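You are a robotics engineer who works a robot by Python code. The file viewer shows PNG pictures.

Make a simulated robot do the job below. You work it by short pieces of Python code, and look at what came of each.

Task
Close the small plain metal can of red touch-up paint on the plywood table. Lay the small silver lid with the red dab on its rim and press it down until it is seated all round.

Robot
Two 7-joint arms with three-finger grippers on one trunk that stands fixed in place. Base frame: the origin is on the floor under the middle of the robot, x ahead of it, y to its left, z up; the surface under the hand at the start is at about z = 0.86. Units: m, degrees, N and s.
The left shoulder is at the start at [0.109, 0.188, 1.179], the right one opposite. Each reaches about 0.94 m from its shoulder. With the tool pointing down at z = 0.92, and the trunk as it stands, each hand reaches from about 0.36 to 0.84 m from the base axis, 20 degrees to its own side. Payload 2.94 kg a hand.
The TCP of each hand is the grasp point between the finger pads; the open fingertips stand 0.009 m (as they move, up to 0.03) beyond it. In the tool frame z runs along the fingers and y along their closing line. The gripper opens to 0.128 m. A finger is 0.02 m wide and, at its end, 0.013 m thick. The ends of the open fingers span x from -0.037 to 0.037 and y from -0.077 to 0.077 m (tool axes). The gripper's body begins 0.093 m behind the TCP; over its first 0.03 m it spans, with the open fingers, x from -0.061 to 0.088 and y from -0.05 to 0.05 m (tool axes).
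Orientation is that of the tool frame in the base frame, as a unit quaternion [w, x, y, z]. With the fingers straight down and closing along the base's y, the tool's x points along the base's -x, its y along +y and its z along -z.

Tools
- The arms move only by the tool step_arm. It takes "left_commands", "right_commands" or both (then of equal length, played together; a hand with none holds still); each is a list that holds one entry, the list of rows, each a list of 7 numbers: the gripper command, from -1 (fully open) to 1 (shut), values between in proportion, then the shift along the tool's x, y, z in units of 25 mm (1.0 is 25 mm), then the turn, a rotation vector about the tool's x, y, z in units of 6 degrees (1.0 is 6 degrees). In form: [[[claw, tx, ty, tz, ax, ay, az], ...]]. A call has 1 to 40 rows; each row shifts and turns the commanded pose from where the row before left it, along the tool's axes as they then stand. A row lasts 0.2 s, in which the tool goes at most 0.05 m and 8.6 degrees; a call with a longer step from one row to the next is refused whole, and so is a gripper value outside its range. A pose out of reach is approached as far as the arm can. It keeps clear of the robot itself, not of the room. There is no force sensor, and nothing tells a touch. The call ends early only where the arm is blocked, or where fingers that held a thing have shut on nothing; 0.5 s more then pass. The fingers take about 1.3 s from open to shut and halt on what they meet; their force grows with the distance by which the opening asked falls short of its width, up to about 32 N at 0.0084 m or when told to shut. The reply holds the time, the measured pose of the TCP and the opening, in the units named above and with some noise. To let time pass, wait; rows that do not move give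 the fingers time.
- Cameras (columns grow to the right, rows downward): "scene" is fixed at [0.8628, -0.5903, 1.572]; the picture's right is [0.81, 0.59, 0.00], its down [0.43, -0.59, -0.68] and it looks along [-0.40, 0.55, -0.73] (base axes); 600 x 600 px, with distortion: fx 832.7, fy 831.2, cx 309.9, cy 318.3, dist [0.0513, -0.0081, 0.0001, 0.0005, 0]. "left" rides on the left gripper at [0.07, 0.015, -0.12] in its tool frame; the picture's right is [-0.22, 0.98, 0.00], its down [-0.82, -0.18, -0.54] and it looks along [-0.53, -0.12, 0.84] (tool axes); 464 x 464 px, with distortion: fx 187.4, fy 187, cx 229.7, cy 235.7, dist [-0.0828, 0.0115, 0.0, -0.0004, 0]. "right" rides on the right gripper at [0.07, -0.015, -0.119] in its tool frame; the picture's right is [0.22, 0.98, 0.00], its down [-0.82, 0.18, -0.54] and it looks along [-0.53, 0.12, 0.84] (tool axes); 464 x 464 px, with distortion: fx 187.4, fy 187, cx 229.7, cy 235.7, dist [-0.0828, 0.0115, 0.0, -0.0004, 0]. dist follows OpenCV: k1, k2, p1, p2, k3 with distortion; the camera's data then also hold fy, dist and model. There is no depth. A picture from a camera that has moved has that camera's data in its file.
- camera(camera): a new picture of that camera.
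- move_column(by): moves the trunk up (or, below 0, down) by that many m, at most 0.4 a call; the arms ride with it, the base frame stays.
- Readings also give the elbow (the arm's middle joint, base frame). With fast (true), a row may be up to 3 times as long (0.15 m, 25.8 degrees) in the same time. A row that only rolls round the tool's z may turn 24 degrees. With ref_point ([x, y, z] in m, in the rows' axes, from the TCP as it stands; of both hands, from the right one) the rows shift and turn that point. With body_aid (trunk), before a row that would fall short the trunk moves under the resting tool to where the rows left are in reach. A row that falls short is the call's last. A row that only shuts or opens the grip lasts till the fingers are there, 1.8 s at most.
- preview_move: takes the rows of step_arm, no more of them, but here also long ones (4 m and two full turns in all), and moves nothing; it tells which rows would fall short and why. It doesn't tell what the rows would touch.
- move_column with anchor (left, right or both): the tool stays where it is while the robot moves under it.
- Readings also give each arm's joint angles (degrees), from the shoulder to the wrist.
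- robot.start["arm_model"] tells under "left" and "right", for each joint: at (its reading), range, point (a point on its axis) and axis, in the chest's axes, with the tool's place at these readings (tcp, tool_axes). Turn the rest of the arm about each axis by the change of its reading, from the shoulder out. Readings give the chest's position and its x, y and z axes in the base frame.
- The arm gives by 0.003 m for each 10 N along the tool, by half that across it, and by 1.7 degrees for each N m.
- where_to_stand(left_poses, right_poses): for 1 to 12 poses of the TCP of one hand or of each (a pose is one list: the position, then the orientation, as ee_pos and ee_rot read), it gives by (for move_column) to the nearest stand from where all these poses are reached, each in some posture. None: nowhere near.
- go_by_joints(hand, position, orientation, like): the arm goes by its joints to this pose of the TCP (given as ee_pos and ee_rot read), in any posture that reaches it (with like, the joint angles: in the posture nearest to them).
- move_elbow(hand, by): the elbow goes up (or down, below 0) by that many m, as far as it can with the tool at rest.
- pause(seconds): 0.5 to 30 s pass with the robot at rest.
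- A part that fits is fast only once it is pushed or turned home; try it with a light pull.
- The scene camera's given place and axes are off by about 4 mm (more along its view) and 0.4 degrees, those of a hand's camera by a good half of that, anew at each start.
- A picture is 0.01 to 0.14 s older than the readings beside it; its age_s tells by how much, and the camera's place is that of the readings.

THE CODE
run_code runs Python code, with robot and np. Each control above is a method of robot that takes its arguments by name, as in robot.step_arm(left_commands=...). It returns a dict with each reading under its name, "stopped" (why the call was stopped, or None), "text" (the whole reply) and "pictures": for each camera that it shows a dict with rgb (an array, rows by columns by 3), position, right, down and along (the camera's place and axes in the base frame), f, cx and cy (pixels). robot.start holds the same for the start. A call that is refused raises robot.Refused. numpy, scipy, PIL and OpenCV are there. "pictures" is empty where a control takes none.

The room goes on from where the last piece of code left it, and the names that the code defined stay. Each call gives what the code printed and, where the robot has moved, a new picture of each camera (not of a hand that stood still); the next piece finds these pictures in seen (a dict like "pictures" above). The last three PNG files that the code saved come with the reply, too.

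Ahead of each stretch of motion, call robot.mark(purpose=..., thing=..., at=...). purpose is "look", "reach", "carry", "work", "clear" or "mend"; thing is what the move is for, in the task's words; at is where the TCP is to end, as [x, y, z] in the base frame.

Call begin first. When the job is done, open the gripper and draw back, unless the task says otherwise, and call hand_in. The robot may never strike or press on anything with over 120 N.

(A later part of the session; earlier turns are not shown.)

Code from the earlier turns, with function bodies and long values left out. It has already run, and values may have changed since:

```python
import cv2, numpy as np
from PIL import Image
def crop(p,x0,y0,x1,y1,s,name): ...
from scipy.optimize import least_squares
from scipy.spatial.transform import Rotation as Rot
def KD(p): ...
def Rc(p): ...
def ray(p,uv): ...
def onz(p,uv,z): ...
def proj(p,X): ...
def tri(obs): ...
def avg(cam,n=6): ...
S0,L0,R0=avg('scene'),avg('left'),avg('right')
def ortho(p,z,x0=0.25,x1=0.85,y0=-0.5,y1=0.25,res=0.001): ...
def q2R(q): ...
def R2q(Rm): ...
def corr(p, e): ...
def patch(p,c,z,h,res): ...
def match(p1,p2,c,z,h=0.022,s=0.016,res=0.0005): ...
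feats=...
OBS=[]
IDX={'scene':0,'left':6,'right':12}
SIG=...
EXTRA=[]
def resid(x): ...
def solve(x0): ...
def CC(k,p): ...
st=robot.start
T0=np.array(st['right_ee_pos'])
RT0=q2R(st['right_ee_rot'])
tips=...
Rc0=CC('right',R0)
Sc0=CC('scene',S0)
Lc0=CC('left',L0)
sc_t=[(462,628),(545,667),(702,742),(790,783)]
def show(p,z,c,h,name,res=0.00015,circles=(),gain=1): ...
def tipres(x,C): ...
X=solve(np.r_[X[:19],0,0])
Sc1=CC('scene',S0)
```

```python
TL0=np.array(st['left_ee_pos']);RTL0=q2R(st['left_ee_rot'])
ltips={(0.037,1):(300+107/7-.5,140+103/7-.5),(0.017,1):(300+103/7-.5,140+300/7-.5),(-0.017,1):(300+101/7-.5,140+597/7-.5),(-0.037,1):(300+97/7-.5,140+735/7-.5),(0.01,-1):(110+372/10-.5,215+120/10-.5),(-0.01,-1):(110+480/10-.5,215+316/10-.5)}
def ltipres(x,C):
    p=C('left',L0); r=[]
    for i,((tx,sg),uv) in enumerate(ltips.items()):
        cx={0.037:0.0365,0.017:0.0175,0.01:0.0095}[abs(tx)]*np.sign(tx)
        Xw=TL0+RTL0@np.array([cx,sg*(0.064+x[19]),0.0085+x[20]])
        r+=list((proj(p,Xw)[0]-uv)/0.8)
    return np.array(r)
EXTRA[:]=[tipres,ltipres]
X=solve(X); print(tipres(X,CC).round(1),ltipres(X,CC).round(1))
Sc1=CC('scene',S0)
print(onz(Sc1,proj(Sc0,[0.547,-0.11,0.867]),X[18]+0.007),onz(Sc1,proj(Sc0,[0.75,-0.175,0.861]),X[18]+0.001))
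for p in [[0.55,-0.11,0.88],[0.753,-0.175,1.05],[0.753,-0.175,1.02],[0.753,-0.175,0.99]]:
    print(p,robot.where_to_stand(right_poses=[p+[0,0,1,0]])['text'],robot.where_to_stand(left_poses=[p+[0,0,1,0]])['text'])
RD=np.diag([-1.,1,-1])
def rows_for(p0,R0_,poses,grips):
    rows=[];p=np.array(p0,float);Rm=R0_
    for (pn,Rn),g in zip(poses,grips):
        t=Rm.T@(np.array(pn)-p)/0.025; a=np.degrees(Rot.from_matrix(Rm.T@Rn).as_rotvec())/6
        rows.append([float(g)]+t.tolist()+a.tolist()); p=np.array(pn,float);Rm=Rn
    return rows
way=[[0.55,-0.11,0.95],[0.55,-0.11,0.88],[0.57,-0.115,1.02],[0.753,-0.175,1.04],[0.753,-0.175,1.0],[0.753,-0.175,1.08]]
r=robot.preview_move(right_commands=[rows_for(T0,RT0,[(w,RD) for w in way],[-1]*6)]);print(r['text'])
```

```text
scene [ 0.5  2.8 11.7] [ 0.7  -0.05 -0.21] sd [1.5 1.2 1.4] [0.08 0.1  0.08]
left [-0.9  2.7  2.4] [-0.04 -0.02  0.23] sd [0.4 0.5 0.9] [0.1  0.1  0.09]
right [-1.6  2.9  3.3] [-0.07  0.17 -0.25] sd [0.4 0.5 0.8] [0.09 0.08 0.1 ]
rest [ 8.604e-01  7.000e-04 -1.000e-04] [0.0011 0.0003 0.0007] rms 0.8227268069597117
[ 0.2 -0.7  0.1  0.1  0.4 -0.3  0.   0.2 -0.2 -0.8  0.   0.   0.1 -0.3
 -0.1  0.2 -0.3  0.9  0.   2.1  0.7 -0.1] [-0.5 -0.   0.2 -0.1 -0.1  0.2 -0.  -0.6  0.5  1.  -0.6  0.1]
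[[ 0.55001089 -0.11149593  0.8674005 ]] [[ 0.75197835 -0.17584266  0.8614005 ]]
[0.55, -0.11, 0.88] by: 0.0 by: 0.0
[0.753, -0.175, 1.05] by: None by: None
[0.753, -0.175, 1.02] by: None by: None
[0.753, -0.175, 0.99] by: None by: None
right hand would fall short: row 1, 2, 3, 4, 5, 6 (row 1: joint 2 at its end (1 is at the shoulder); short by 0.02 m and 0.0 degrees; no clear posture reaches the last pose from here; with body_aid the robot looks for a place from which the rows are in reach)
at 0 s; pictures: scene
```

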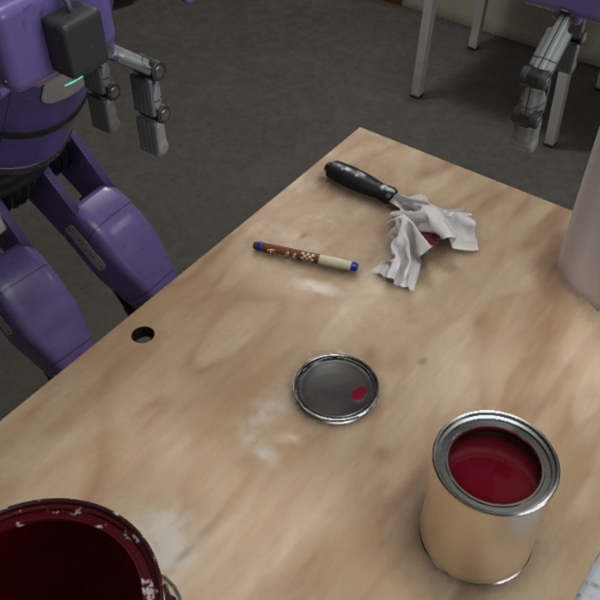

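```python
AM=st['arm_model']; CP=np.array(st['chest position']); CA=np.array(st['chest axes']).T
def fk(hand,q,CP=CP,CA=CA):
    m=AM[hand]; Rm=np.eye(3); t=np.zeros(3); pts=[]
    for i in range(7):
        a=np.array(m['axis'][i]);p=np.array(m['point'][i])
        pts.append(Rm@p+t)
        Ri=Rot.from_rotvec(a/np.linalg.norm(a)*np.radians(q[i]-m['at'][i])).as_matrix()
        t=t+Rm@(p-Ri@p); Rm=Rm@Ri
    return CP+CA@(Rm@np.array(m['tcp'])+t), CA@Rm@np.array(m['tool_axes']).T, np.array([CP+CA@p for p in pts])
for h in ('left','right'):
    p,Rm,pts=fk(h,AM[h]['at']);print(p.round(4),Rm.round(3).tolist(),pts.round(3).tolist())
def ik(hand,p,Rt,q0,ez=None):
    lo,hi=np.array(AM[hand]['range']).T
    def f(q):
        a,b,pts=fk(hand,q)
        r=[(a-p)*1000,np.degrees(Rot.from_matrix(b.T@Rt).as_rotvec())*3,(q-q0)*0.002]
        if ez is not None: r.append([(pts[3,2]-ez)*30])
        return np.concatenate(r)
    s=least_squares(f,np.clip(q0,lo+1,hi-1),bounds=(lo,hi))
    return s.x,np.linalg.norm(s.fun[:6]),fk(hand,s.x)[2][3]
for hand in ('right','left'):
  for p in [[0.55,-0.111,0.88],[0.752,-0.176,1.0],[0.752,-0.176,1.05]]:
    for q0 in ([AM['right']['at'],AM['left']['at']] if hand=='right' else [AM['left']['at']]):
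        for ez in (1.05,1.12,1.2,1.28):
            q,e,el=ik(hand,np.array(p),RD,np.array(q0),ez); print(hand,p,ez,q.round(0),round(e,2),el.round(3))
```

```text
[0.6517 0.0843 1.1529] [[-1.0, -0.001, 0.0], [-0.001, 1.0, -0.0], [0.0, -0.0, -1.0]] [[0.078, 0.126, 1.156], [0.109, 0.188, 1.179], [0.199, 0.236, 1.219], [0.422, 0.319, 1.314], [0.51, 0.258, 1.346], [0.652, 0.084, 1.391], [0.652, 0.084, 1.336]]
[ 0.4029 -0.2756  1.1822] [[-1.0, -0.001, 0.0], [-0.001, 1.0, 0.0], [-0.0, 0.0, -1.0]] [[0.078, -0.125, 1.156], [0.093, -0.197, 1.153], [0.103, -0.289, 1.211], [0.152, -0.492, 1.359], [0.242, -0.435, 1.393], [0.403, -0.276, 1.42], [0.403, -0.276, 1.365]]
right [0.55, -0.111, 0.88] 1.05 [ -66.  147.   91.  106.  -88.   70. -117.] 17.79 [ 0.36  -0.411  1.21 ]
right [0.55, -0.111, 0.88] 1.12 [ -66.  147.   90.  106.  -88.   69. -117.] 17.78 [ 0.36  -0.411  1.211]
right [0.55, -0.111, 0.88] 1.2 [ -65.  147.   90.  106.  -88.   69. -117.] 17.78 [ 0.36  -0.411  1.212]
right [0.55, -0.111, 0.88] 1.28 [ -65.  147.   90.  106.  -88.   69. -117.] 17.78 [ 0.36  -0.41   1.213]
right [0.55, -0.111, 0.88] 1.05 [  83.   56.  -45.  110. -105.  103. -114.] 0.0 [ 0.387 -0.399  1.05 ]
right [0.55, -0.111, 0.88] 1.12 [  95.   63.  -63.  110.  -97.   90. -112.] 0.0 [ 0.397 -0.411  1.12 ]
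right [0.55, -0.111, 0.88] 1.2 [ 113.   67.  -87.  111.  -89.   76. -111.] 0.0 [ 0.404 -0.404  1.2  ]
right [0.55, -0.111, 0.88] 1.28 [ 133.   64. -114.  111.  -80.   60. -113.] 0.0 [ 0.409 -0.371  1.28 ]
right [0.752, -0.176, 1.0] 1.05 [ -56.  147.   90.   77.  -78.   68. -145.] 68.03 [ 0.36  -0.401  1.248]
right [0.752, -0.176, 1.0] 1.12 [ -56.  147.   90.   77.  -78.   68. -145.] 68.03 [ 0.36  -0.401  1.248]
right [0.752, -0.176, 1.0] 1.2 [ -56.  147.   90.   77.  -78.   68. -145.] 68.03 [ 0.36  -0.401  1.248]
right [0.752, -0.176, 1.0] 1.28 [ -56.  147.   90.   77.  -78.   68. -145.] 68.03 [ 0.36  -0.401  1.248]
right [0.752, -0.176, 1.0] 1.05 [ 102.   40.  -27.   56. -126.  115. -155.] 0.11 [ 0.458 -0.285  1.112]
right [0.752, -0.176, 1.0] 1.12 [ 103.   42.  -31.   56. -121.  113. -154.] 0.0 [ 0.458 -0.291  1.12 ]
right [0.752, -0.176, 1.0] 1.2 [ 116.   52.  -70.   57.  -89.   96. -149.] 0.0 [ 0.45  -0.321  1.2  ]
right [0.752, -0.176, 1.0] 1.28 [ 134.   52. -110.   57.  -60.   80. -153.] 0.0 [ 0.442 -0.301  1.28 ]
right [0.752, -0.176, 1.05] 1.05 [ -52.  147.   90.   75.  -76.   72. -145.] 67.55 [ 0.358 -0.396  1.266]
right [0.752, -0.176, 1.05] 1.12 [ -51.  147.   90.   75.  -76.   72. -145.] 67.55 [ 0.358 -0.396  1.267]
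right [0.752, -0.176, 1.05] 1.2 [ -51.  147.   90.   75.  -75.   72. -145.] 67.55 [ 0.358 -0.396  1.267]
right [0.752, -0.176, 1.05] 1.28 [ -51.  147.   90.   75.  -75.   72. -145.] 67.55 [ 0.358 -0.396  1.267]
right [0.752, -0.176, 1.05] 1.05 [ 109.   44.  -35.   54. -117.  115. -154.] 0.19 [ 0.461 -0.289  1.158]
right [0.752, -0.176, 1.05] 1.12 [ 109.   44.  -35.   54. -117.  115. -154.] 0.07 [ 0.461 -0.289  1.159]
right [0.752, -0.176, 1.05] 1.2 [ 116.   50.  -57.   54.  -98.  106. -151.] 0.0 [ 0.454 -0.308  1.2  ]
right [0.752, -0.176, 1.05] 1.28 [ 133.   53.  -98.   54.  -68.   89. -153.] 0.0 [ 0.44  -0.305  1.28 ]
left [0.55, -0.111, 0.88] 1.05 [  98.   27.  -56.   91. -110.  103. -102.] 0.0 [0.455 0.206 1.05 ]
left [0.55, -0.111, 0.88] 1.12 [109.  32. -72.  91. -98.  90. -98.] 0.0 [0.471 0.217 1.12 ]
left [0.55, -0.111, 0.88] 1.2 [123.  35. -91.  91. -85.  75. -98.] 0.0 [0.474 0.207 1.2  ]
left [0.55, -0.111, 0.88] 1.28 [ 138.   32. -111.   91.  -69.   59. -102.] 0.0 [0.46  0.171 1.28 ]
left [0.752, -0.176, 1.0] 1.05 [ 132.    3.  -86.   10.  -77.   88. -145.] 22.37 [0.426 0.008 1.207]
left [0.752, -0.176, 1.0] 1.12 [ 132.    3.  -87.   10.  -76.   87. -145.] 22.37 [0.426 0.009 1.207]
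left [0.752, -0.176, 1.0] 1.2 [ 132.    4.  -88.   10.  -75.   87. -145.] 22.37 [0.426 0.009 1.208]
left [0.752, -0.176, 1.0] 1.28 [ 132.    4.  -90.   10.  -73.   87. -145.] 22.37 [0.426 0.009 1.208]
left [0.752, -0.176, 1.05] 1.05 [ 136.    5.  -85.   10.  -76.   90. -145.] 25.78 [0.423 0.01  1.233]
left [0.752, -0.176, 1.05] 1.12 [ 136.    5.  -86.   10.  -75.   90. -145.] 25.78 [0.423 0.01  1.233]
left [0.752, -0.176, 1.05] 1.2 [ 136.    5.  -87.   10.  -74.   90. -145.] 25.78 [0.424 0.01  1.233]
left [0.752, -0.176, 1.05] 1.28 [ 136.    5.  -89.   10.  -73.   90. -145.] 25.78 [0.424 0.01  1.233]
at 0 s; pictures: none, as the robot has not moved
```

```python
def RY(yaw): return Rot.from_euler('z',yaw,degrees=True).as_matrix()@RD
for yaw in (-90,-60,-30,0,30,60,90,180):
    out=[]
    for x in (0.68,0.72,0.752,0.78):
        out.append(robot.where_to_stand(right_poses=[[x,-0.176,1.01]+[float(a) for a in R2q(RY(yaw))]])['text'])
    q,e,el=ik('right',np.array([0.752,-0.176,1.01]),RY(yaw),np.array(AM['left']['at']),1.23)
    print(yaw,out,q.round(0),round(e,1))
q0=np.array(AM['right']['at'])
q1,e,el=ik('right',np.array([0.55,-0.113,0.96]),RD,np.array(AM['left']['at']),1.22);print(q1.round(0))
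for s in np.linspace(0,1,11):
    p,Rm,pts=fk('right',q0+(q1-q0)*s);print(round(s,1),p.round(3),np.degrees(Rot.from_matrix(Rm@RD.T).as_rotvec()).round(0),pts[3].round(3))
```

```text
-90 ['by: 0.1', 'by: 0.1', 'by: None', 'by: None'] [122.  53. -82.  57. -80.  92. -60.] 0.0
-60 ['by: 0.1', 'by: 0.1', 'by: None', 'by: None'] [122.  53. -82.  57. -80.  92. -90.] 0.0
-30 ['by: 0.1', 'by: 0.1', 'by: None', 'by: None'] [ 122.   53.  -82.   57.  -80.   92. -120.] 0.0
0 ['by: 0.1', 'by: 0.1', 'by: None', 'by: None'] [ 122.   53.  -82.   57.  -80.   92. -150.] 0.0
30 ['by: 0.1', 'by: 0.1', 'by: None', 'by: None'] [ 117.   55.  -71.   63.  -90.   95. -172.] 14.7
60 ['by: 0.1', 'by: 0.1', 'by: None', 'by: None'] [ 129.   62.  -94.   85.  -90.   77. -172.] 77.7
90 ['by: 0.1', 'by: 0.1', 'by: None', 'by: None'] [ 159.   55. -147.  103. -102.   33. -172.] 120.0
180 ['by: 0.1', 'by: 0.1', 'by: None', 'by: None'] [122.  53. -82.  57. -80.  92.  30.] 0.0
[ 116.   69.  -78.  111.  -83.   86. -112.]
0.0 [ 0.403 -0.276  1.182] [ 0. -0.  0.] [ 0.152 -0.492  1.359]
0.1 [ 0.42  -0.295  1.163] [ 4. -1. -5.] [ 0.153 -0.512  1.328]
0.2 [ 0.438 -0.304  1.139] [ 8. -1. -9.] [ 0.163 -0.526  1.295]
0.3 [ 0.456 -0.303  1.111] [ 11.  -0. -11.] [ 0.181 -0.534  1.264]
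0.4 [ 0.475 -0.291  1.083] [ 13.   1. -12.] [ 0.205 -0.535  1.237]
0.5 [ 0.494 -0.269  1.055] [ 14.   2. -12.] [ 0.235 -0.53   1.216]
0.6 [ 0.51 -0.24  1.03] [ 14.   3. -11.] [ 0.268 -0.518  1.201]
0.7 [ 0.524 -0.206  1.008] [12.  4. -9.] [ 0.303 -0.499  1.193]
0.8 [ 0.534 -0.172  0.989] [ 9.  3. -6.] [ 0.337 -0.475  1.194]
0.9 [ 0.542 -0.14   0.973] [ 5.  2. -3.] [ 0.369 -0.445  1.203]
1.0 [ 0.55  -0.113  0.96 ] [-0.  0.  0.] [ 0.396 -0.412  1.22 ]
at 0 s; pictures: scene
```

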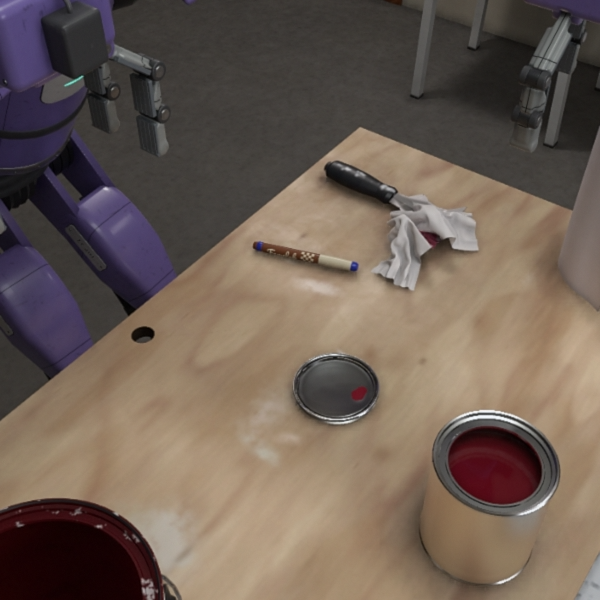

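```python
for x in (0.68,0.72,0.752,0.78): print(x,robot.where_to_stand(left_poses=[[x,0.176,1.01,0,0,1,0]])['text'])
wayL=[[w[0],-w[1],w[2]] for w in way]
print(robot.preview_move(left_commands=[rows_for(TL0,RTL0,[(w,RD) for w in wayL],[-1]*6)])['text'])
print(robot.preview_move(left_commands=[rows_for(TL0,RTL0,[(w,RD) for w in way],[-1]*6)])['text'])
for w in ([0.55,-0.113,0.96],[0.752,-0.176,1.01]):
    print(robot.preview_move(right_commands=[rows_for(T0,RT0,[(w,RD)],[-1])])['text'])
# big can extents
Rc1=CC('right',R0)
print(onz(Rc1,[(160,215),(122,174)],0.86))
for z in (1.03,1.05,1.07): print(z,onz(Rc1,[(130,258),(36,230),(60,207),(100,283)],z).round(3).tolist(), onz(Sc1,[(60,499),(160,580)],z).round(3).tolist())
```

```text
0.68 by: 0.0
0.72 by: 0.0
0.752 by: 0.0
0.78 by: None
every row is in reach
left hand would fall short: row 4, 5, 6 (row 4: the arm is stretched; short by 0.042 m and 0.0 degrees; no clear posture reaches the last pose from here; it does with the tool turned by [0.0, -30.0, 0.0] degrees about the base axes; with body_aid the robot looks for a place from which the rows are in reach)
right hand would fall short: row 1 (row 1: joint 2 at its end (1 is at the shoulder); short by 0.015 m and 0.0 degrees; another posture of the arm reaches the last pose; with body_aid the robot looks for a place from which the rows are in reach)
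right hand would fall short: row 1 (row 1: joint 2 at its end (1 is at the shoulder); short by 0.134 m and 0.0 degrees; the last pose is in reach with the trunk moved by 0.1 m; with body_aid the robot looks for a place from which the rows are in reach)
[[ 0.59171817 -0.4219644   0.86      ]
 [ 0.50056099 -0.51616334  0.86      ]]
1.03 [[0.599, -0.427, 1.03], [0.574, -0.602, 1.03], [0.514, -0.541, 1.03], [0.689, -0.5, 1.03]] [[0.521, -0.427, 1.03], [0.623, -0.431, 1.03]]
1.05 [[0.58, -0.417, 1.05], [0.556, -0.579, 1.05], [0.501, -0.522, 1.05], [0.663, -0.484, 1.05]] [[0.534, -0.433, 1.05], [0.632, -0.436, 1.05]]
1.07 [[0.56, -0.407, 1.07], [0.539, -0.556, 1.07], [0.488, -0.504, 1.07], [0.637, -0.469, 1.07]] [[0.547, -0.439, 1.07], [0.641, -0.442, 1.07]]
at 0 s; pictures: scene
```

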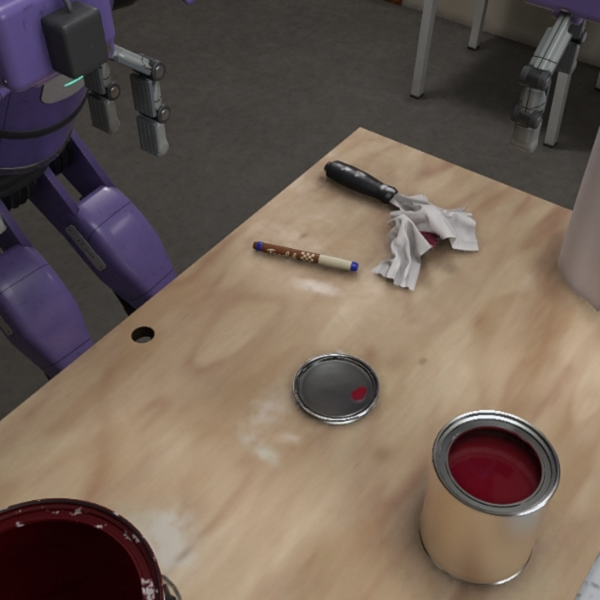

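```python
RG=RY(-20)
LID=np.array([0.550,-0.1115])
pre=np.r_[LID-0.0016*RG[:2,1],0.96]
q1,e,el=ik('right',pre,RG,np.array(AM['left']['at']),1.22)
for s in np.linspace(0,1,6):
    p,Rm,pts=fk('right',q0+(q1-q0)*s);print(round(s,1),p.round(3),np.degrees(Rot.from_matrix(Rm@RD.T).as_rotvec()).round(0),pts[3].round(3))
robot.mark(purpose='reach',thing='small silver lid with the red dab',at=[float(pre[0]),float(pre[1]),0.886])
r=robot.go_by_joints(hand='right',position=pre.tolist(),orientation=[float(a) for a in R2q(RG)],like=q1.round(1).tolist())
print(r['text']); r1=r
```

```text
0.0 [ 0.403 -0.276  1.182] [ 0. -0.  0.] [ 0.152 -0.492  1.359]
0.2 [ 0.437 -0.304  1.138] [  8.  -1. -13.] [ 0.163 -0.526  1.295]
0.4 [ 0.475 -0.29   1.083] [ 13.   2. -20.] [ 0.205 -0.535  1.237]
0.6 [ 0.51  -0.239  1.03 ] [ 14.   4. -23.] [ 0.268 -0.518  1.201]
0.8 [ 0.534 -0.172  0.989] [  9.   5. -22.] [ 0.337 -0.475  1.194]
1.0 [ 0.549 -0.113  0.96 ] [ -0.   0. -20.] [ 0.395 -0.412  1.22 ]
Traceback (most recent call last):
  File "code12", line 9, in <module>
    r=robot.go_by_joints(hand='right',position=pre.tolist(),orientation=[float(a) for a in R2q(RG)],like=q1.round(1).tolist())
Refused: it found no way there; nothing moved
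at 0 s; pictures: scene
```

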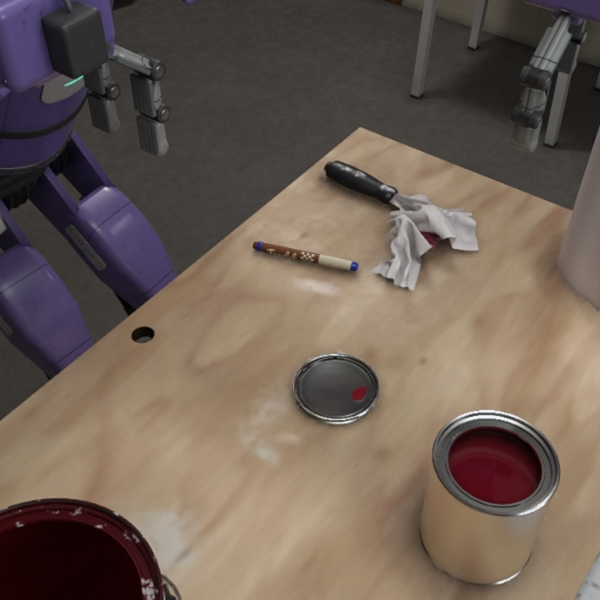

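```python
cands=[(pre,-20,1.27),(pre+[0,0,0.04],-20,1.28),(np.array([0.535,-0.14,0.99]),-18,1.27),(np.array([0.52,-0.16,1.02]),-15,1.28),(np.array([0.50,-0.19,1.06]),-12,1.29)]
robot.mark(purpose='reach',thing='small silver lid with the red dab',at=[float(pre[0]),float(pre[1]),0.886])
for p,yaw,ez in cands:
    q1,e,el=ik('right',p,RY(yaw),np.array(AM['left']['at']),ez)
    path=np.array([fk('right',q0+(q1-q0)*s)[0] for s in np.linspace(0,1,11)])
    print(p,q1.round(0),'min y',path[:,1].min().round(3))
    try:
        r=robot.go_by_joints(hand='right',position=[float(a) for a in p],orientation=[float(a) for a in R2q(RY(yaw))],like=q1.round(1).tolist())
        print(r['text']); r1=r; break
    except robot.Refused as ex: print('refused',ex)
```

```text
[ 0.54945277 -0.11300351  0.96      ] [128.  70. -95. 111. -78.  77. -93.] min y -0.3
refused it found no way there; nothing moved
[ 0.54945277 -0.11300351  1.        ] [130.  71. -91. 111. -75.  81. -94.] min y -0.299
refused it found no way there; nothing moved
[ 0.535 -0.14   0.99 ] [127.  76. -89. 115. -77.  82. -97.] min y -0.301
refused it found no way there; nothing moved
[ 0.52 -0.16  1.02] [ 129.   80.  -87.  117.  -74.   85. -101.] min y -0.3
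refused it found no way there; nothing moved
[ 0.5  -0.19  1.06] [ 132.   86.  -84.  119.  -70.   90. -107.] min y -0.301
refused it found no way there; nothing moved
at 0 s; pictures: scene
```

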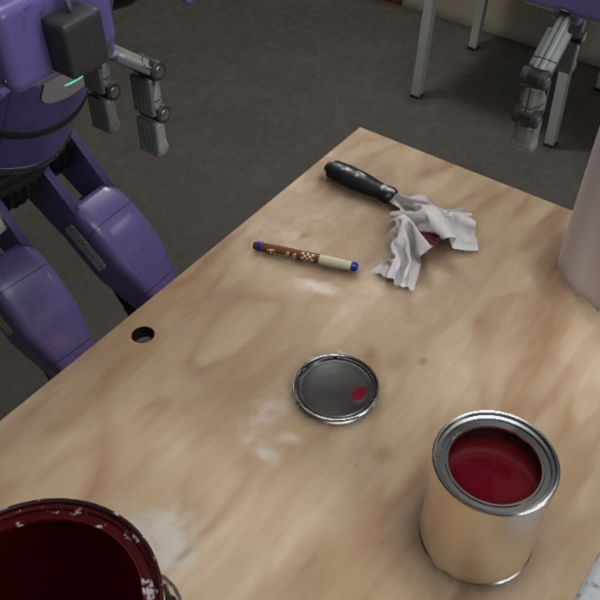

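```python
import time,itertools
tail=[(pre,RG),([pre[0],pre[1],0.885],RG),([0.58,-0.12,1.03],RG),([0.752,-0.176,1.04],RG),([0.752,-0.176,0.995],RG)]
t=time.time();res_=[]
for x,y,z in itertools.product((0.33,0.38,0.43,0.48),(-0.2,-0.28,-0.34,-0.40),(1.02,1.10,1.18)):
    tx=robot.preview_move(right_commands=[rows_for(T0,RT0,[([x,y,z],RY(-8))]+tail,[-1]*6)])['text']
    res_.append(((x,y,z),tx)); print((x,y,z),tx[:150])
    if time.time()-t>100: break
```

```text
i
(0.33, -0.2, 1.1) right hand would fall short: row 2, 3, 4, 5, 6 (row 2: joint 2 at its end (1 is at the shoulder); short by 0.016 m and 1.0 degrees; the last pose is i
(0.33, -0.2, 1.18) right hand would fall short: row 2, 3, 4, 5, 6 (row 2: joint 2 at its end (1 is at the shoulder); short by 0.018 m and 0.0 degrees; the last pose is i
(0.33, -0.28, 1.02) right hand would fall short: row 2, 3, 4, 5, 6 (row 2: joint 2 at its end (1 is at the shoulder); short by 0.013 m and 0.0 degrees; the last pose is i
(0.33, -0.28, 1.1) right hand would fall short: row 4, 5, 6 (row 4: the arm would meet the robot's body; short by 0.049 m and 0.0 degrees; the last pose is in reach with
(0.33, -0.28, 1.18) right hand would fall short: row 2, 3, 4, 5, 6 (row 2: joint 2 at its end (1 is at the shoulder); short by 0.015 m and 0.0 degrees; the last pose is i
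(0.33, -0.34, 1.02) right hand would fall short: row 4, 5, 6 (row 4: the arm would meet the robot's body; short by 0.037 m and 0.0 degrees; the last pose is in reach with
(0.33, -0.34, 1.1) right hand would fall short: row 4, 5, 6 (row 4: the arm would meet the robot's body; short by 0.037 m and 0.0 degrees; the last pose is in reach with
(0.33, -0.34, 1.18) right hand would fall short: row 2, 3, 4, 5, 6 (row 2: joint 2 at its end (1 is at the shoulder); short by 0.014 m and 0.0 degrees; the last pose is i
(0.33, -0.4, 1.02) right hand would fall short: row 4, 5, 6 (row 4: the arm would meet the robot's body; short by 0.05 m and 0.0 degrees; the last pose is in reach with 
(0.33, -0.4, 1.1) right hand would fall short: row 4, 5, 6 (row 4: the arm would meet the robot's body; short by 0.046 m and 0.0 degrees; the last pose is in reach with
(0.33, -0.4, 1.18) right hand would fall short: row 4, 5, 6 (row 4: the arm would meet the robot's body; short by 0.046 m and 0.0 degrees; the last pose is in reach with
(0.38, -0.2, 1.02) right hand would fall short: row 2, 3, 4, 5, 6 (row 2: joint 2 at its end (1 is at the shoulder); short by 0.013 m and 0.0 degrees; the last pose is i
(0.38, -0.2, 1.1) right hand would fall short: row 2, 3, 4, 5, 6 (row 2: joint 2 at its end (1 is at the shoulder); short by 0.015 m and 1.0 degrees; the last pose is i
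(0.38, -0.2, 1.18) right hand would fall short: row 2, 3, 4, 5, 6 (row 2: joint 2 at its end (1 is at the shoulder); short by 0.018 m and 1.0 degrees; the last pose is i
(0.38, -0.28, 1.02) right hand would fall short: row 4, 5, 6 (row 4: the arm would meet the robot's body; short by 0.038 m and 0.0 degrees; the last pose is in reach with
(0.38, -0.28, 1.1) right hand would fall short: row 2, 3, 4, 5, 6 (row 2: joint 2 at its end (1 is at the shoulder); short by 0.013 m and 1.0 degrees; the last pose is i
(0.38, -0.28, 1.18) right hand would fall short: row 2, 3, 4, 5, 6 (row 2: joint 2 at its end (1 is at the shoulder); short by 0.015 m and 0.0 degrees; the last pose is i
(0.38, -0.34, 1.02) right hand would fall short: row 4, 5, 6 (row 4: the arm would meet the robot's body; short by 0.037 m and 0.0 degrees; the last pose is in reach with
(0.38, -0.34, 1.1) right hand would fall short: row 4, 5, 6 (row 4: the arm would meet the robot's body; short by 0.048 m and 0.0 degrees; the last pose is in reach with
(0.38, -0.34, 1.18) right hand would fall short: row 2, 3, 4, 5, 6 (row 2: joint 2 at its end (1 is at the shoulder); short by 0.014 m and 0.0 degrees; the last pose is i
(0.38, -0.4, 1.02) right hand would fall short: row 4, 5, 6 (row 4: the arm would meet the robot's body; short by 0.044 m and 0.0 degrees; the last pose is in reach with
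(0.38, -0.4, 1.1) right hand would fall short: row 4, 5, 6 (row 4: the arm would meet the robot's body; short by 0.046 m and 0.0 degrees; the last pose is in reach with
(0.38, -0.4, 1.18) right hand would fall short: row 2, 3, 4, 5, 6 (row 2: joint 2 at its end (1 is at the shoulder); short by 0.014 m and 0.0 degrees; the last pose is i
(0.43, -0.2, 1.02) right hand would fall short: row 2, 3, 4, 5, 6 (row 2: joint 2 at its end (1 is at the shoulder); short by 0.014 m and 1.0 degrees; the last pose is i
(0.43, -0.2, 1.1) right hand would fall short: row 2, 3, 4, 5, 6 (row 2: joint 2 at its end (1 is at the shoulder); short by 0.016 m and 1.0 degrees; the last pose is i
(0.43, -0.2, 1.18) right hand would fall short: row 2, 3, 4, 5, 6 (row 2: joint 2 at its end (1 is at the shoulder); short by 0.02 m and 1.0 degrees; the last pose is in
(0.43, -0.28, 1.02) right hand would fall short: row 2, 3, 4, 5, 6 (row 2: joint 2 at its end (1 is at the shoulder); short by 0.013 m and 0.0 degrees; the last pose is i
(0.43, -0.28, 1.1) right hand would fall short: row 2, 3, 4, 5, 6 (row 2: joint 2 at its end (1 is at the shoulder); short by 0.013 m and 0.0 degrees; the last pose is i
(0.43, -0.28, 1.18) right hand would fall short: row 2, 3, 4, 5, 6 (row 2: joint 2 at its end (1 is at the shoulder); short by 0.016 m and 0.0 degrees; the last pose is i
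(0.43, -0.34, 1.02) right hand would fall short: row 4, 5, 6 (row 4: the arm would meet the robot's body; short by 0.045 m and 0.0 degrees; the last pose is in reach with
(0.43, -0.34, 1.1) right hand would fall short: row 2, 3, 4, 5, 6 (row 2: joint 2 at its end (1 is at the shoulder); short by 0.014 m and 0.0 degrees; the last pose is i
(0.43, -0.34, 1.18) right hand would fall short: row 2, 3, 4, 5, 6 (row 2: joint 2 at its end (1 is at the shoulder); short by 0.015 m and 0.0 degrees; the last pose is i
(0.43, -0.4, 1.02) right hand would fall short: row 4, 5, 6 (row 4: the arm would meet the robot's body; short by 0.037 m and 0.0 degrees; the last pose is in reach with
(0.43, -0.4, 1.1) right hand would fall short: row 4, 5, 6 (row 4: the arm would meet the robot's body; short by 0.037 m and 0.0 degrees; the last pose is in reach with
(0.43, -0.4, 1.18) right hand would fall short: row 2, 3, 4, 5, 6 (row 2: joint 2 at its end (1 is at the shoulder); short by 0.013 m and 0.0 degrees; the last pose is i
(0.48, -0.2, 1.02) right hand would fall short: row 2, 3, 4, 5, 6 (row 2: joint 2 at its end (1 is at the shoulder); short by 0.012 m and 1.0 degrees; the last pose is i
(0.48, -0.2, 1.1) right hand would fall short: row 2, 3, 4, 5, 6 (row 2: joint 2 at its end (1 is at the shoulder); short by 0.016 m and 1.0 degrees; the last pose is i
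(0.48, -0.2, 1.18) right hand would fall short: row 2, 3, 4, 5, 6 (row 2: joint 2 at its end (1 is at the shoulder); short by 0.021 m and 1.0 degrees; the last pose is i
(0.48, -0.28, 1.02) right hand would fall short: row 2, 3, 4, 5, 6 (row 2: joint 2 at its end (1 is at the shoulder); short by 0.013 m and 1.0 degrees; the last pose is i
(0.48, -0.28, 1.1) right hand would fall short: row 2, 3, 4, 5, 6 (row 2: joint 2 at its end (1 is at the shoulder); short by 0.015 m and 1.0 degrees; the last pose is i
(0.48, -0.28, 1.18) right hand would fall short: row 2, 3, 4, 5, 6 (row 2: joint 2 at its end (1 is at the shoulder); short by 0.014 m and 1.0 degrees; the last pose is i
(0.48, -0.34, 1.02) right hand would fall short: row 2, 3, 4, 5, 6 (row 2: joint 2 at its end (1 is at the shoulder); short by 0.014 m and 0.0 degrees; the last pose is i
(0.48, -0.34, 1.1) right hand would fall short: row 2, 3, 4, 5, 6 (row 2: joint 2 at its end (1 is at the shoulder); short by 0.015 m and 1.0 degrees; the last pose is i
(0.48, -0.34, 1.18) right hand would fall short: row 2, 3, 4, 5, 6 (row 2: joint 2 at its end (1 is at the shoulder); short by 0.016 m and 1.0 degrees; the last pose is i
(0.48, -0.4, 1.02) right hand would fall short: row 4, 5, 6 (row 4: the arm would meet the robot's body; short by 0.037 m and 0.0 degrees; the last pose is in reach with
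(0.48, -0.4, 1.1) right hand would fall short: row 2, 3, 4, 5, 6 (row 2: joint 2 at its end (1 is at the shoulder); short by 0.013 m and 0.0 degrees; the last pose is i
(0.48, -0.4, 1.18) right hand would fall short: row 2, 3, 4, 5, 6 (row 2: joint 2 at its end (1 is at the shoulder); short by 0.015 m and 0.0 degrees; the last pose is i
at 0 s; pictures: scene
```

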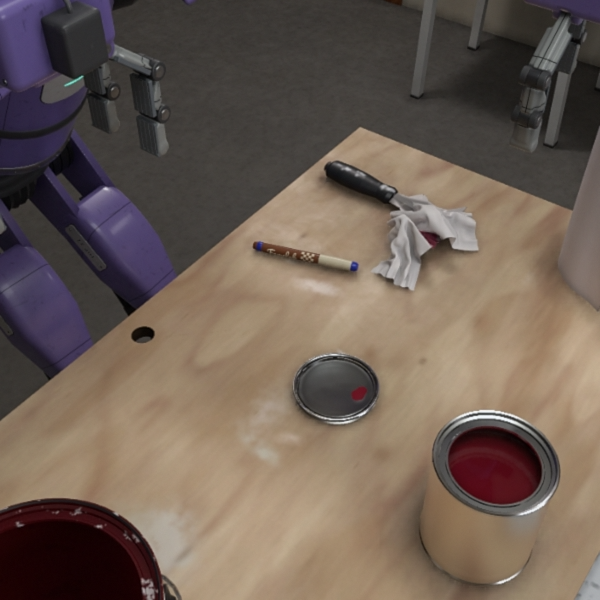

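```python
via=[([0.38,-0.31,1.02],RY(-8))]
rr=rows_for(T0,RT0,via+tail,[-1]*6)
print(robot.preview_move(right_commands=[rr])['text'])
ll=rows_for(TL0,RTL0,[([0.55,0.35,1.2],RD)]*6,[-1]*6)
print(robot.preview_move(right_commands=[rr],left_commands=[ll])['text'])
for tl in ([([0.55,-0.2,1.03],RG),([0.752,-0.176,1.03],RG)],[([0.55,-0.3,1.03],RG),([0.752,-0.3,1.03],RG)],[([0.55,-0.113,1.1],RG)],[([0.55,-0.3,0.9],RG),([0.55,-0.3,1.1],RG)],[([0.752,-0.176,0.885],RG),([0.752,-0.176,1.1],RG)],[([0.65,-0.176,0.885],RG),([0.65,-0.176,1.1],RG)]):
    ps=via+tail[:2]+tl
    print([t[0] for t in tl],robot.preview_move(right_commands=[rows_for(T0,RT0,ps,[-1]*len(ps))])['text'])
```

```text
right hand would fall short: row 4, 5, 6 (row 4: the arm would meet the robot's body; short by 0.037 m and 0.0 degrees; the last pose is in reach with the trunk moved by 0.1 m; with body_aid the robot looks for a place from which the rows are in reach)
right hand would fall short: row 4, 5, 6 (row 4: the arm would meet the robot's body; short by 0.037 m and 0.0 degrees; the last pose is in reach with the trunk moved by 0.1 m; with body_aid the robot looks for a place from which the rows are in reach)
[[0.55, -0.2, 1.03], [0.752, -0.176, 1.03]] right hand would fall short: row 5 (row 5: the arm would meet the robot's body; short by 0.172 m and 0.0 degrees; the last pose is in reach with the trunk moved by 0.1 m; with body_aid the robot looks for a place from which the rows are in reach)
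[[0.55, -0.3, 1.03], [0.752, -0.3, 1.03]] right hand would fall short: row 5 (row 5: the arm would meet the robot's body; short by 0.099 m and 0.0 degrees; the last pose is in reach with the trunk moved by 0.1 m; with body_aid the robot looks for a place from which the rows are in reach)
[[0.55, -0.113, 1.1]] right hand would fall short: row 4 (row 4: the arm would meet the robot's body; short by 0.106 m and 0.0 degrees; the last pose is in reach with the trunk moved by 0.1 m; with body_aid the robot looks for a place from which the rows are in reach)
[[0.55, -0.3, 0.9], [0.55, -0.3, 1.1]] right hand would fall short: row 5 (row 5: the arm would meet the robot's body; short by 0.006 m and 0.0 degrees; another posture of the arm reaches the last pose; with body_aid the robot looks for a place from which the rows are in reach)
[[0.752, -0.176, 0.885], [0.752, -0.176, 1.1]] right hand would fall short: row 4, 5 (row 4: the arm would meet the robot's body; short by 0.032 m and 0.0 degrees; no clear posture reaches the last pose from here; it does with the tool turned by [13.0, -27.0, 0.0] degrees about the base axes; with body_aid the robot looks for a place from which the rows are in reach)
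[[0.65, -0.176, 0.885], [0.65, -0.176, 1.1]] right hand would fall short: row 5 (row 5: the arm would meet the robot's body; short by 0.114 m and 0.0 degrees; the last pose is in reach with the trunk moved by 0.1 m; with body_aid the robot looks for a place from which the rows are in reach)
at 0 s; pictures: scene
```

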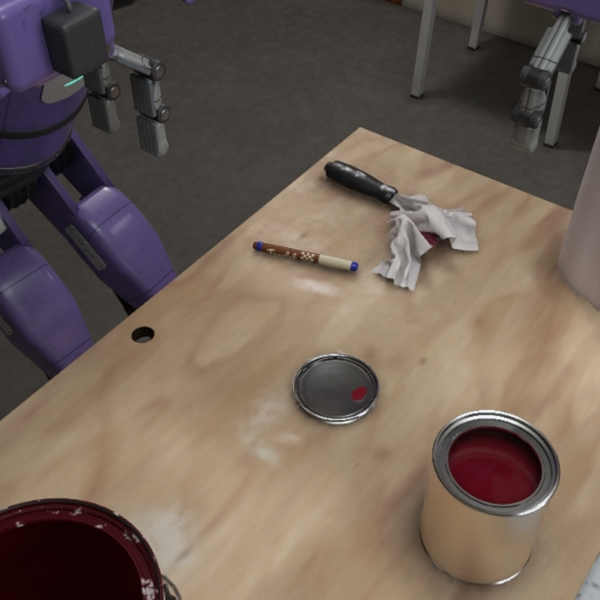

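```python
import re
def short(tx):
    if 'every row' in tx: return 'OK'
    m=re.search(r'trunk moved by (\S+) m',tx)
    if m: return 'T'+m.group(1)
    if 'another posture' in tx: return 'post'
    return '--'
for z in (0.89,0.93,0.96,0.99,1.02,1.05,1.08):
    out=[];o2=[]
    for x in (0.70,0.73,0.745,0.755,0.765,0.78,0.8):
        ps=via+tail[:2]+[([x,-0.176,z],RG)]
        out.append(short(robot.preview_move(right_commands=[rows_for(T0,RT0,ps,[-1]*len(ps))])['text']))
        o2.append(robot.where_to_stand(right_poses=[[x,-0.176,z]+[float(a) for a in R2q(RG)]])['text'][4:])
    print(z,out,o2)
```

```text
0.89 ['OK', 'post', 'post', 'post', 'T0.05', '--', '--'] ['0.0', '0.0', '0.0', '0.0', 'None', 'None', 'None']
0.93 ['post', 'post', 'T0.05', 'T0.05', 'T0.05', '--', '--'] ['0.0', '0.0', 'None', 'None', 'None', 'None', 'None']
0.96 ['T0.05', 'T0.05', 'T0.05', 'T0.05', 'T0.1', '--', '--'] ['0.1', '0.1', 'None', 'None', 'None', 'None', 'None']
0.99 ['T0.05', 'T0.05', 'T0.05', 'T0.1', 'T0.1', '--', '--'] ['0.1', '0.1', 'None', 'None', 'None', 'None', 'None']
1.02 ['T0.05', 'T0.1', 'T0.1', 'T0.1', 'T0.1', '--', '--'] ['0.1', '0.1', 'None', 'None', 'None', 'None', 'None']
1.05 ['T0.1', 'T0.1', 'T0.1', 'T0.1', '--', '--', '--'] ['0.1', '0.1', 'None', 'None', 'None', 'None', 'None']
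1.08 ['T0.1', 'T0.1', 'T0.15', '--', '--', '--', '--'] ['0.1', '0.1', 'None', 'None', 'None', 'None', 'None']
at 0 s; pictures: scene
```

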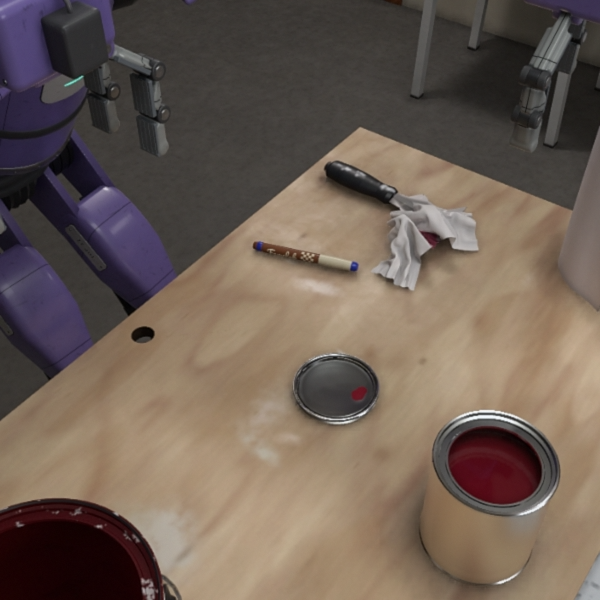

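```python
robot.mark(purpose='reach',thing='small silver lid with the red dab',at=[float(pre[0]),float(pre[1]),0.886])
r=robot.move_column(by=0.1,anchor='right'); print(r['text'])
last=r
T1=np.array(r['right_ee_pos']);RT1=q2R(r['right_ee_rot'])
tail=[(pre,RG),([pre[0],pre[1],0.885],RG),([0.60,-0.127,1.02],RG),([0.752,-0.176,1.03],RG),([0.752,-0.176,0.99],RG)]
print(robot.preview_move(right_commands=[rows_for(T1,RT1,tail,[-1]*5)])['text'])
```

```text
t: 2.2
left_ee_pos: [0.6521, 0.0834, 1.2515]
left_ee_rot: [-0.002, 0.0, 1.0, -0.001]
left_opening: 0.1281
left_joint angles: [118.7, 48.6, -64.3, 67.7, -82.3, 108.9, -132.0]
left_elbow: [0.4166, 0.2993, 1.377]
right_ee_pos: [0.4032, -0.2759, 1.1815]
right_ee_rot: [0.0, -0.001, 1.0, 0.0]
right_opening: 0.1277
right_joint angles: [14.8, 129.2, 16.5, 123.4, -54.0, 75.5, -138.9]
right_elbow: [0.1373, -0.4742, 1.4848]
trunk travel left (down, up): [-0.474, 0.073]
chest position: [0.0329, 0.0006, 1.2679]
chest axes: [[0.9316, 0.0, -0.3635], [0.0, 1.0, 0.0001], [0.3635, -0.0001, 0.9316]]
right hand would fall short: row 1, 2, 3, 4, 5 (row 1: joint 1, 2 at its end (1 is at the shoulder); short by 0.079 m and 5.0 degrees; another posture of the arm reaches the last pose; with body_aid the robot looks for a place from which the rows are in reach)
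at 2 s; pictures: scene, left
```

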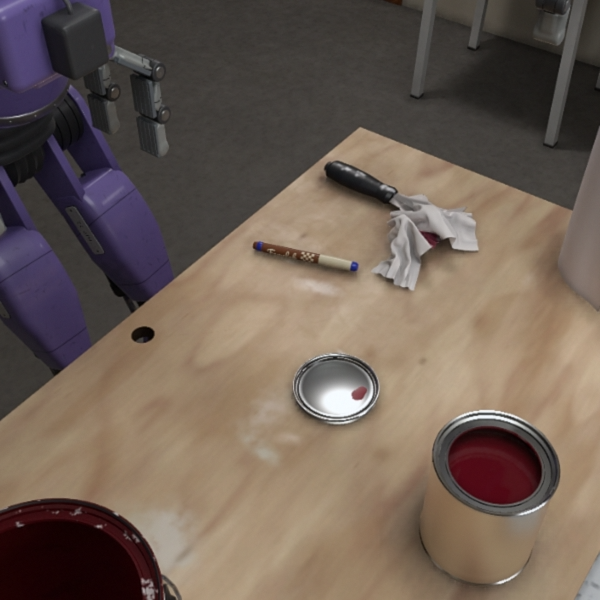

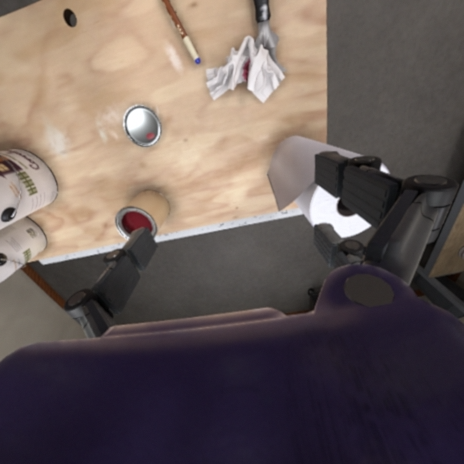

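```python
CP[:]=r['chest position']; CA[:]=np.array(r['chest axes']).T
q0=np.array(r['right_joint angles']); print(fk('right',q0)[0])
for p in (pre,[pre[0],pre[1],0.885],[0.752,-0.176,1.03],[0.752,-0.176,1.0]):
    for ez in (1.16,1.2,1.24,1.28):
        q,e,el=ik('right',np.array(p),RG,np.array(AM['left']['at']),ez); print(np.round(p,3),ez,q.round(0),round(e,2),el.round(3))
for ez in (1.22,1.28):
  q1,e,el=ik('right',pre,RG,np.array(AM['left']['at']),ez)
  for s in np.linspace(0,1,11):
    p,Rm,pts=fk('right',q0+(q1-q0)*s);print(round(s,1),p.round(3),np.degrees(Rot.from_matrix(Rm@RD.T).as_rotvec()).round(0),pts[3].round(3))
S1=avg('scene');L1=avg('left')
crop(S1,280,335,400,440,8,'a.png')
```

```text
[ 0.40124938 -0.27548838  1.1806495 ]
[ 0.549 -0.113  0.96 ] 1.16 [  76.   53.  -50.  103. -106.   98.  -99.] 0.0 [ 0.364 -0.392  1.16 ]
[ 0.549 -0.113  0.96 ] 1.2 [  83.   57.  -61.  103. -101.   91.  -97.] 0.0 [ 0.371 -0.399  1.2  ]
[ 0.549 -0.113  0.96 ] 1.24 [ 91.  59. -72. 104. -96.  83. -96.] 0.0 [ 0.377 -0.4    1.24 ]
[ 0.549 -0.113  0.96 ] 1.28 [ 99.  61. -84. 104. -91.  76. -95.] 0.0 [ 0.383 -0.395  1.28 ]
[ 0.549 -0.113  0.885] 1.16 [  77.   53.  -63.   99. -108.   85.  -99.] 0.0 [ 0.364 -0.392  1.16 ]
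[ 0.549 -0.113  0.885] 1.2 [  85.   56.  -74.  100. -102.   78.  -97.] 0.0 [ 0.376 -0.392  1.2  ]
[ 0.549 -0.113  0.885] 1.24 [ 93.  57. -86. 100. -97.  70. -95.] 0.0 [ 0.388 -0.385  1.24 ]
[ 0.549 -0.113  0.885] 1.28 [103.  57. -99. 100. -92.  62. -94.] 0.0 [ 0.398 -0.37   1.28 ]
[ 0.752 -0.176  1.03 ] 1.16 [  89.   21.    3.   44. -164.  112. -153.] 0.03 [ 0.43  -0.209  1.172]
[ 0.752 -0.176  1.03 ] 1.2 [  92.   32.  -27.   44. -131.  105. -142.] 0.0 [ 0.432 -0.257  1.2  ]
[ 0.752 -0.176  1.03 ] 1.24 [  98.   39.  -53.   44. -107.   96. -137.] 0.0 [ 0.432 -0.281  1.24 ]
[ 0.752 -0.176  1.03 ] 1.28 [ 105.   43.  -77.   44.  -86.   88. -136.] 0.0 [ 0.433 -0.285  1.28 ]
[ 0.752 -0.176  1.   ] 1.16 [  87.   23.   -3.   43. -158.  108. -150.] 0.0 [ 0.426 -0.219  1.161]
[ 0.752 -0.176  1.   ] 1.2 [  92.   35.  -38.   43. -122.   99. -140.] 0.0 [ 0.429 -0.267  1.2  ]
[ 0.752 -0.176  1.   ] 1.24 [  98.   40.  -63.   44.  -99.   91. -136.] 0.0 [ 0.432 -0.283  1.24 ]
[ 0.752 -0.176  1.   ] 1.28 [ 106.   42.  -86.   44.  -79.   82. -136.] 0.0 [ 0.434 -0.281  1.28 ]
0.0 [ 0.401 -0.275  1.181] [0. 0. 0.] [ 0.137 -0.473  1.485]
0.1 [ 0.417 -0.307  1.172] [ 3. -2. -8.] [ 0.125 -0.502  1.45 ]
0.2 [ 0.431 -0.329  1.154] [  7.  -3. -15.] [ 0.124 -0.524  1.409]
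0.3 [ 0.446 -0.338  1.127] [ 10.  -3. -20.] [ 0.134 -0.539  1.367]
0.4 [ 0.462 -0.333  1.096] [ 12.  -1. -24.] [ 0.153 -0.545  1.326]
0.5 [ 0.48  -0.315  1.064] [ 13.   1. -27.] [ 0.181 -0.543  1.289]
0.6 [ 0.497 -0.286  1.034] [ 13.   2. -27.] [ 0.216 -0.531  1.257]
0.7 [ 0.513 -0.247  1.007] [ 12.   4. -27.] [ 0.256 -0.51   1.234]
0.8 [ 0.528 -0.203  0.986] [  9.   4. -25.] [ 0.297 -0.481  1.22 ]
0.9 [ 0.539 -0.157  0.97 ] [  5.   3. -23.] [ 0.337 -0.444  1.215]
1.0 [ 0.549 -0.113  0.96 ] [ -0.   0. -20.] [ 0.374 -0.401  1.22 ]
0.0 [ 0.401 -0.275  1.181] [0. 0. 0.] [ 0.137 -0.473  1.485]
0.1 [ 0.417 -0.306  1.171] [ 4. -2. -9.] [ 0.124 -0.502  1.451]
0.2 [ 0.433 -0.325  1.152] [  9.  -3. -16.] [ 0.123 -0.524  1.412]
0.3 [ 0.449 -0.33   1.124] [ 12.  -2. -22.] [ 0.133 -0.538  1.371]
0.4 [ 0.466 -0.32   1.093] [ 15.  -1. -26.] [ 0.155 -0.544  1.333]
0.5 [ 0.484 -0.297  1.061] [ 17.   1. -28.] [ 0.186 -0.54   1.3  ]
0.6 [ 0.501 -0.262  1.031] [ 17.   4. -28.] [ 0.224 -0.527  1.275]
0.7 [ 0.515 -0.222  1.006] [ 15.   5. -27.] [ 0.266 -0.506  1.26 ]
0.8 [ 0.527 -0.181  0.985] [ 11.   5. -25.] [ 0.309 -0.475  1.256]
0.9 [ 0.538 -0.143  0.97 ] [  6.   4. -23.] [ 0.349 -0.438  1.263]
1.0 [ 0.549 -0.113  0.96 ] [ -0.   0. -20.] [ 0.383 -0.395  1.28 ]
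scene pos sd [0. 0. 0.] [0. 0. 0.]
left pos sd [0. 0. 0.] [0. 0. 0.]
at 2 s; pictures: a.png
```

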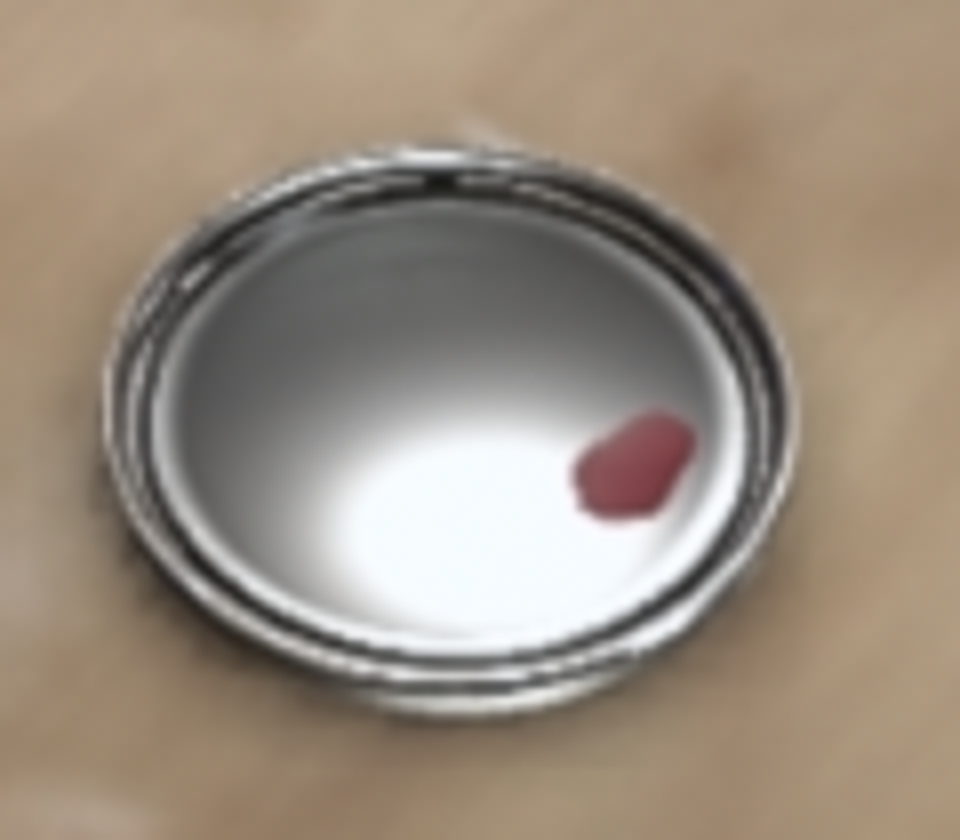

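```python
robot.mark(purpose='reach',thing='small silver lid with the red dab',at=[float(pre[0]),float(pre[1]),0.886])
for ez in (1.26,1.22):
    q1,e,el=ik('right',pre,RG,np.array(AM['left']['at']),ez)
    try:
        r=robot.go_by_joints(hand='right',position=[float(a) for a in pre],orientation=[float(a) for a in R2q(RG)],like=q1.round(1).tolist())
        print(r['text']); last=r; break
    except robot.Refused as ex: print('refused',ex)
T2=np.array(last['right_ee_pos']);RT2=q2R(last['right_ee_rot'])
print(robot.preview_move(right_commands=[rows_for(T2,RT2,tail,[-1]*5)])['text'])
```

```text
refused it found no way there; nothing moved
t: 5.4
left_ee_pos: [0.6503, 0.083, 1.2525]
left_ee_rot: [-0.001, 0.0, 1.0, -0.001]
left_opening: 0.1281
left_joint angles: [118.8, 48.7, -64.3, 67.8, -82.3, 109.0, -131.9]
left_elbow: [0.4175, 0.299, 1.3761]
right_ee_pos: [0.55, -0.1145, 0.9609]
right_ee_rot: [0.0, 0.174, 0.985, 0.0]
right_opening: 0.1277
right_joint angles: [86.2, 57.9, -65.4, 103.7, -99.0, 87.5, -95.7]
right_elbow: [0.3766, -0.4012, 1.2171]
trunk travel left (down, up): [-0.474, 0.073]
chest position: [0.0326, 0.0005, 1.2679]
chest axes: [[0.9316, 0.0002, -0.3634], [-0.0001, 1.0, 0.0002], [0.3634, -0.0001, 0.9316]]
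right hand would fall short: row 4 (row 4: the arm would meet the robot's body; short by 0.039 m and 0.0 degrees; another posture of the arm reaches the last pose; with body_aid the robot looks for a place from which the rows are in reach)
at 5 s; pictures: scene, right
```

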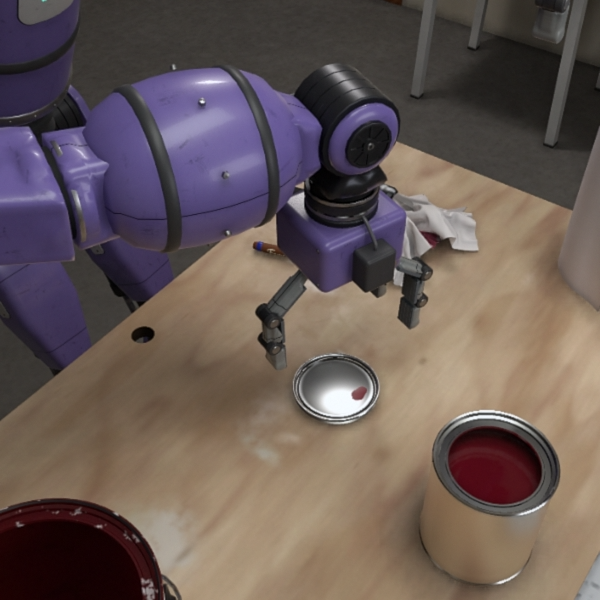

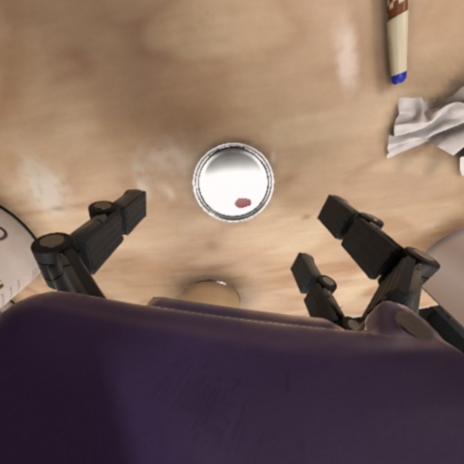

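```python
R2=avg('right');S2=avg('scene')
feats2=feats+[((0.47,-0.12),.02),((0.47,-0.06),.02),((0.52,-0.02),.02),((0.57,-0.01),.02),((0.46,-0.2),.02),((0.61,-0.2),.02),((0.65,-0.09),.02),((0.52,-0.33),.02)]
n0=len(OBS)
for c,h in feats2:
    for k,p in (('right',R2),('left',L1)):
        d,sc=match(S0,p,c,0.857,h)
        if d is not None and sc>0.93:
            OBS.append(('scene',S0,proj(S0,[c[0],c[1],0.857])[0],k,p,proj(p,[c[0]+d[0],c[1]+d[1],0.857])[0]))
print(n0,len(OBS))
X=solve(X)
Sc=CC('scene',S2);Rc2=CC('right',R2)
Image.fromarray(np.hstack([show(p,X[18]+0.007,LID,0.06,None,0.0002,[(LID[0],LID[1],0.046)]) for p in (Sc,Rc2)])).save('a.png')
for z in (0.99,1.0,1.01,1.02,1.03):
    out=[]
    for x in (0.70,0.73,0.745,0.755,0.765):
        ps=tail[:3]+[([x,-0.176,z],RG)]
        out.append(short(robot.preview_move(right_commands=[rows_for(T2,RT2,ps,[-1]*len(ps))])['text']))
    print(z,out)
crop(S2,240,230,450,390,5,'b.png')
```

```text
right pos sd [0. 0. 0.] [0. 0. 0.]
scene pos sd [0. 0. 0.] [0. 0. 0.]
25 48
scene [-1.9  4.3 10.8] [0.75 0.12 0.  ] sd [1.3 1.  0.9] [0.07 0.09 0.07]
left [-2.   2.1  0.2] [-0.3   0.26  0.53] sd [0.4 0.5 0.8] [0.06 0.07 0.08]
right [-1.1  3.9  3.1] [ 0.22  0.12 -0.09] sd [0.4 0.5 0.7] [0.07 0.06 0.09]
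rest [ 8.584e-01  1.100e-03 -1.000e-04] [0.0009 0.0003 0.0007] rms 1.1446226065333718
0.99 ['OK', 'OK', 'OK', 'post', 'post']
1.0 ['OK', 'OK', 'OK', 'post', 'post']
1.01 ['OK', 'OK', 'post', 'post', 'post']
1.02 ['OK', 'OK', 'post', 'post', 'post']
1.03 ['OK', 'OK', 'post', 'post', '--']
at 5 s; pictures: scene, a.png, b.png
```

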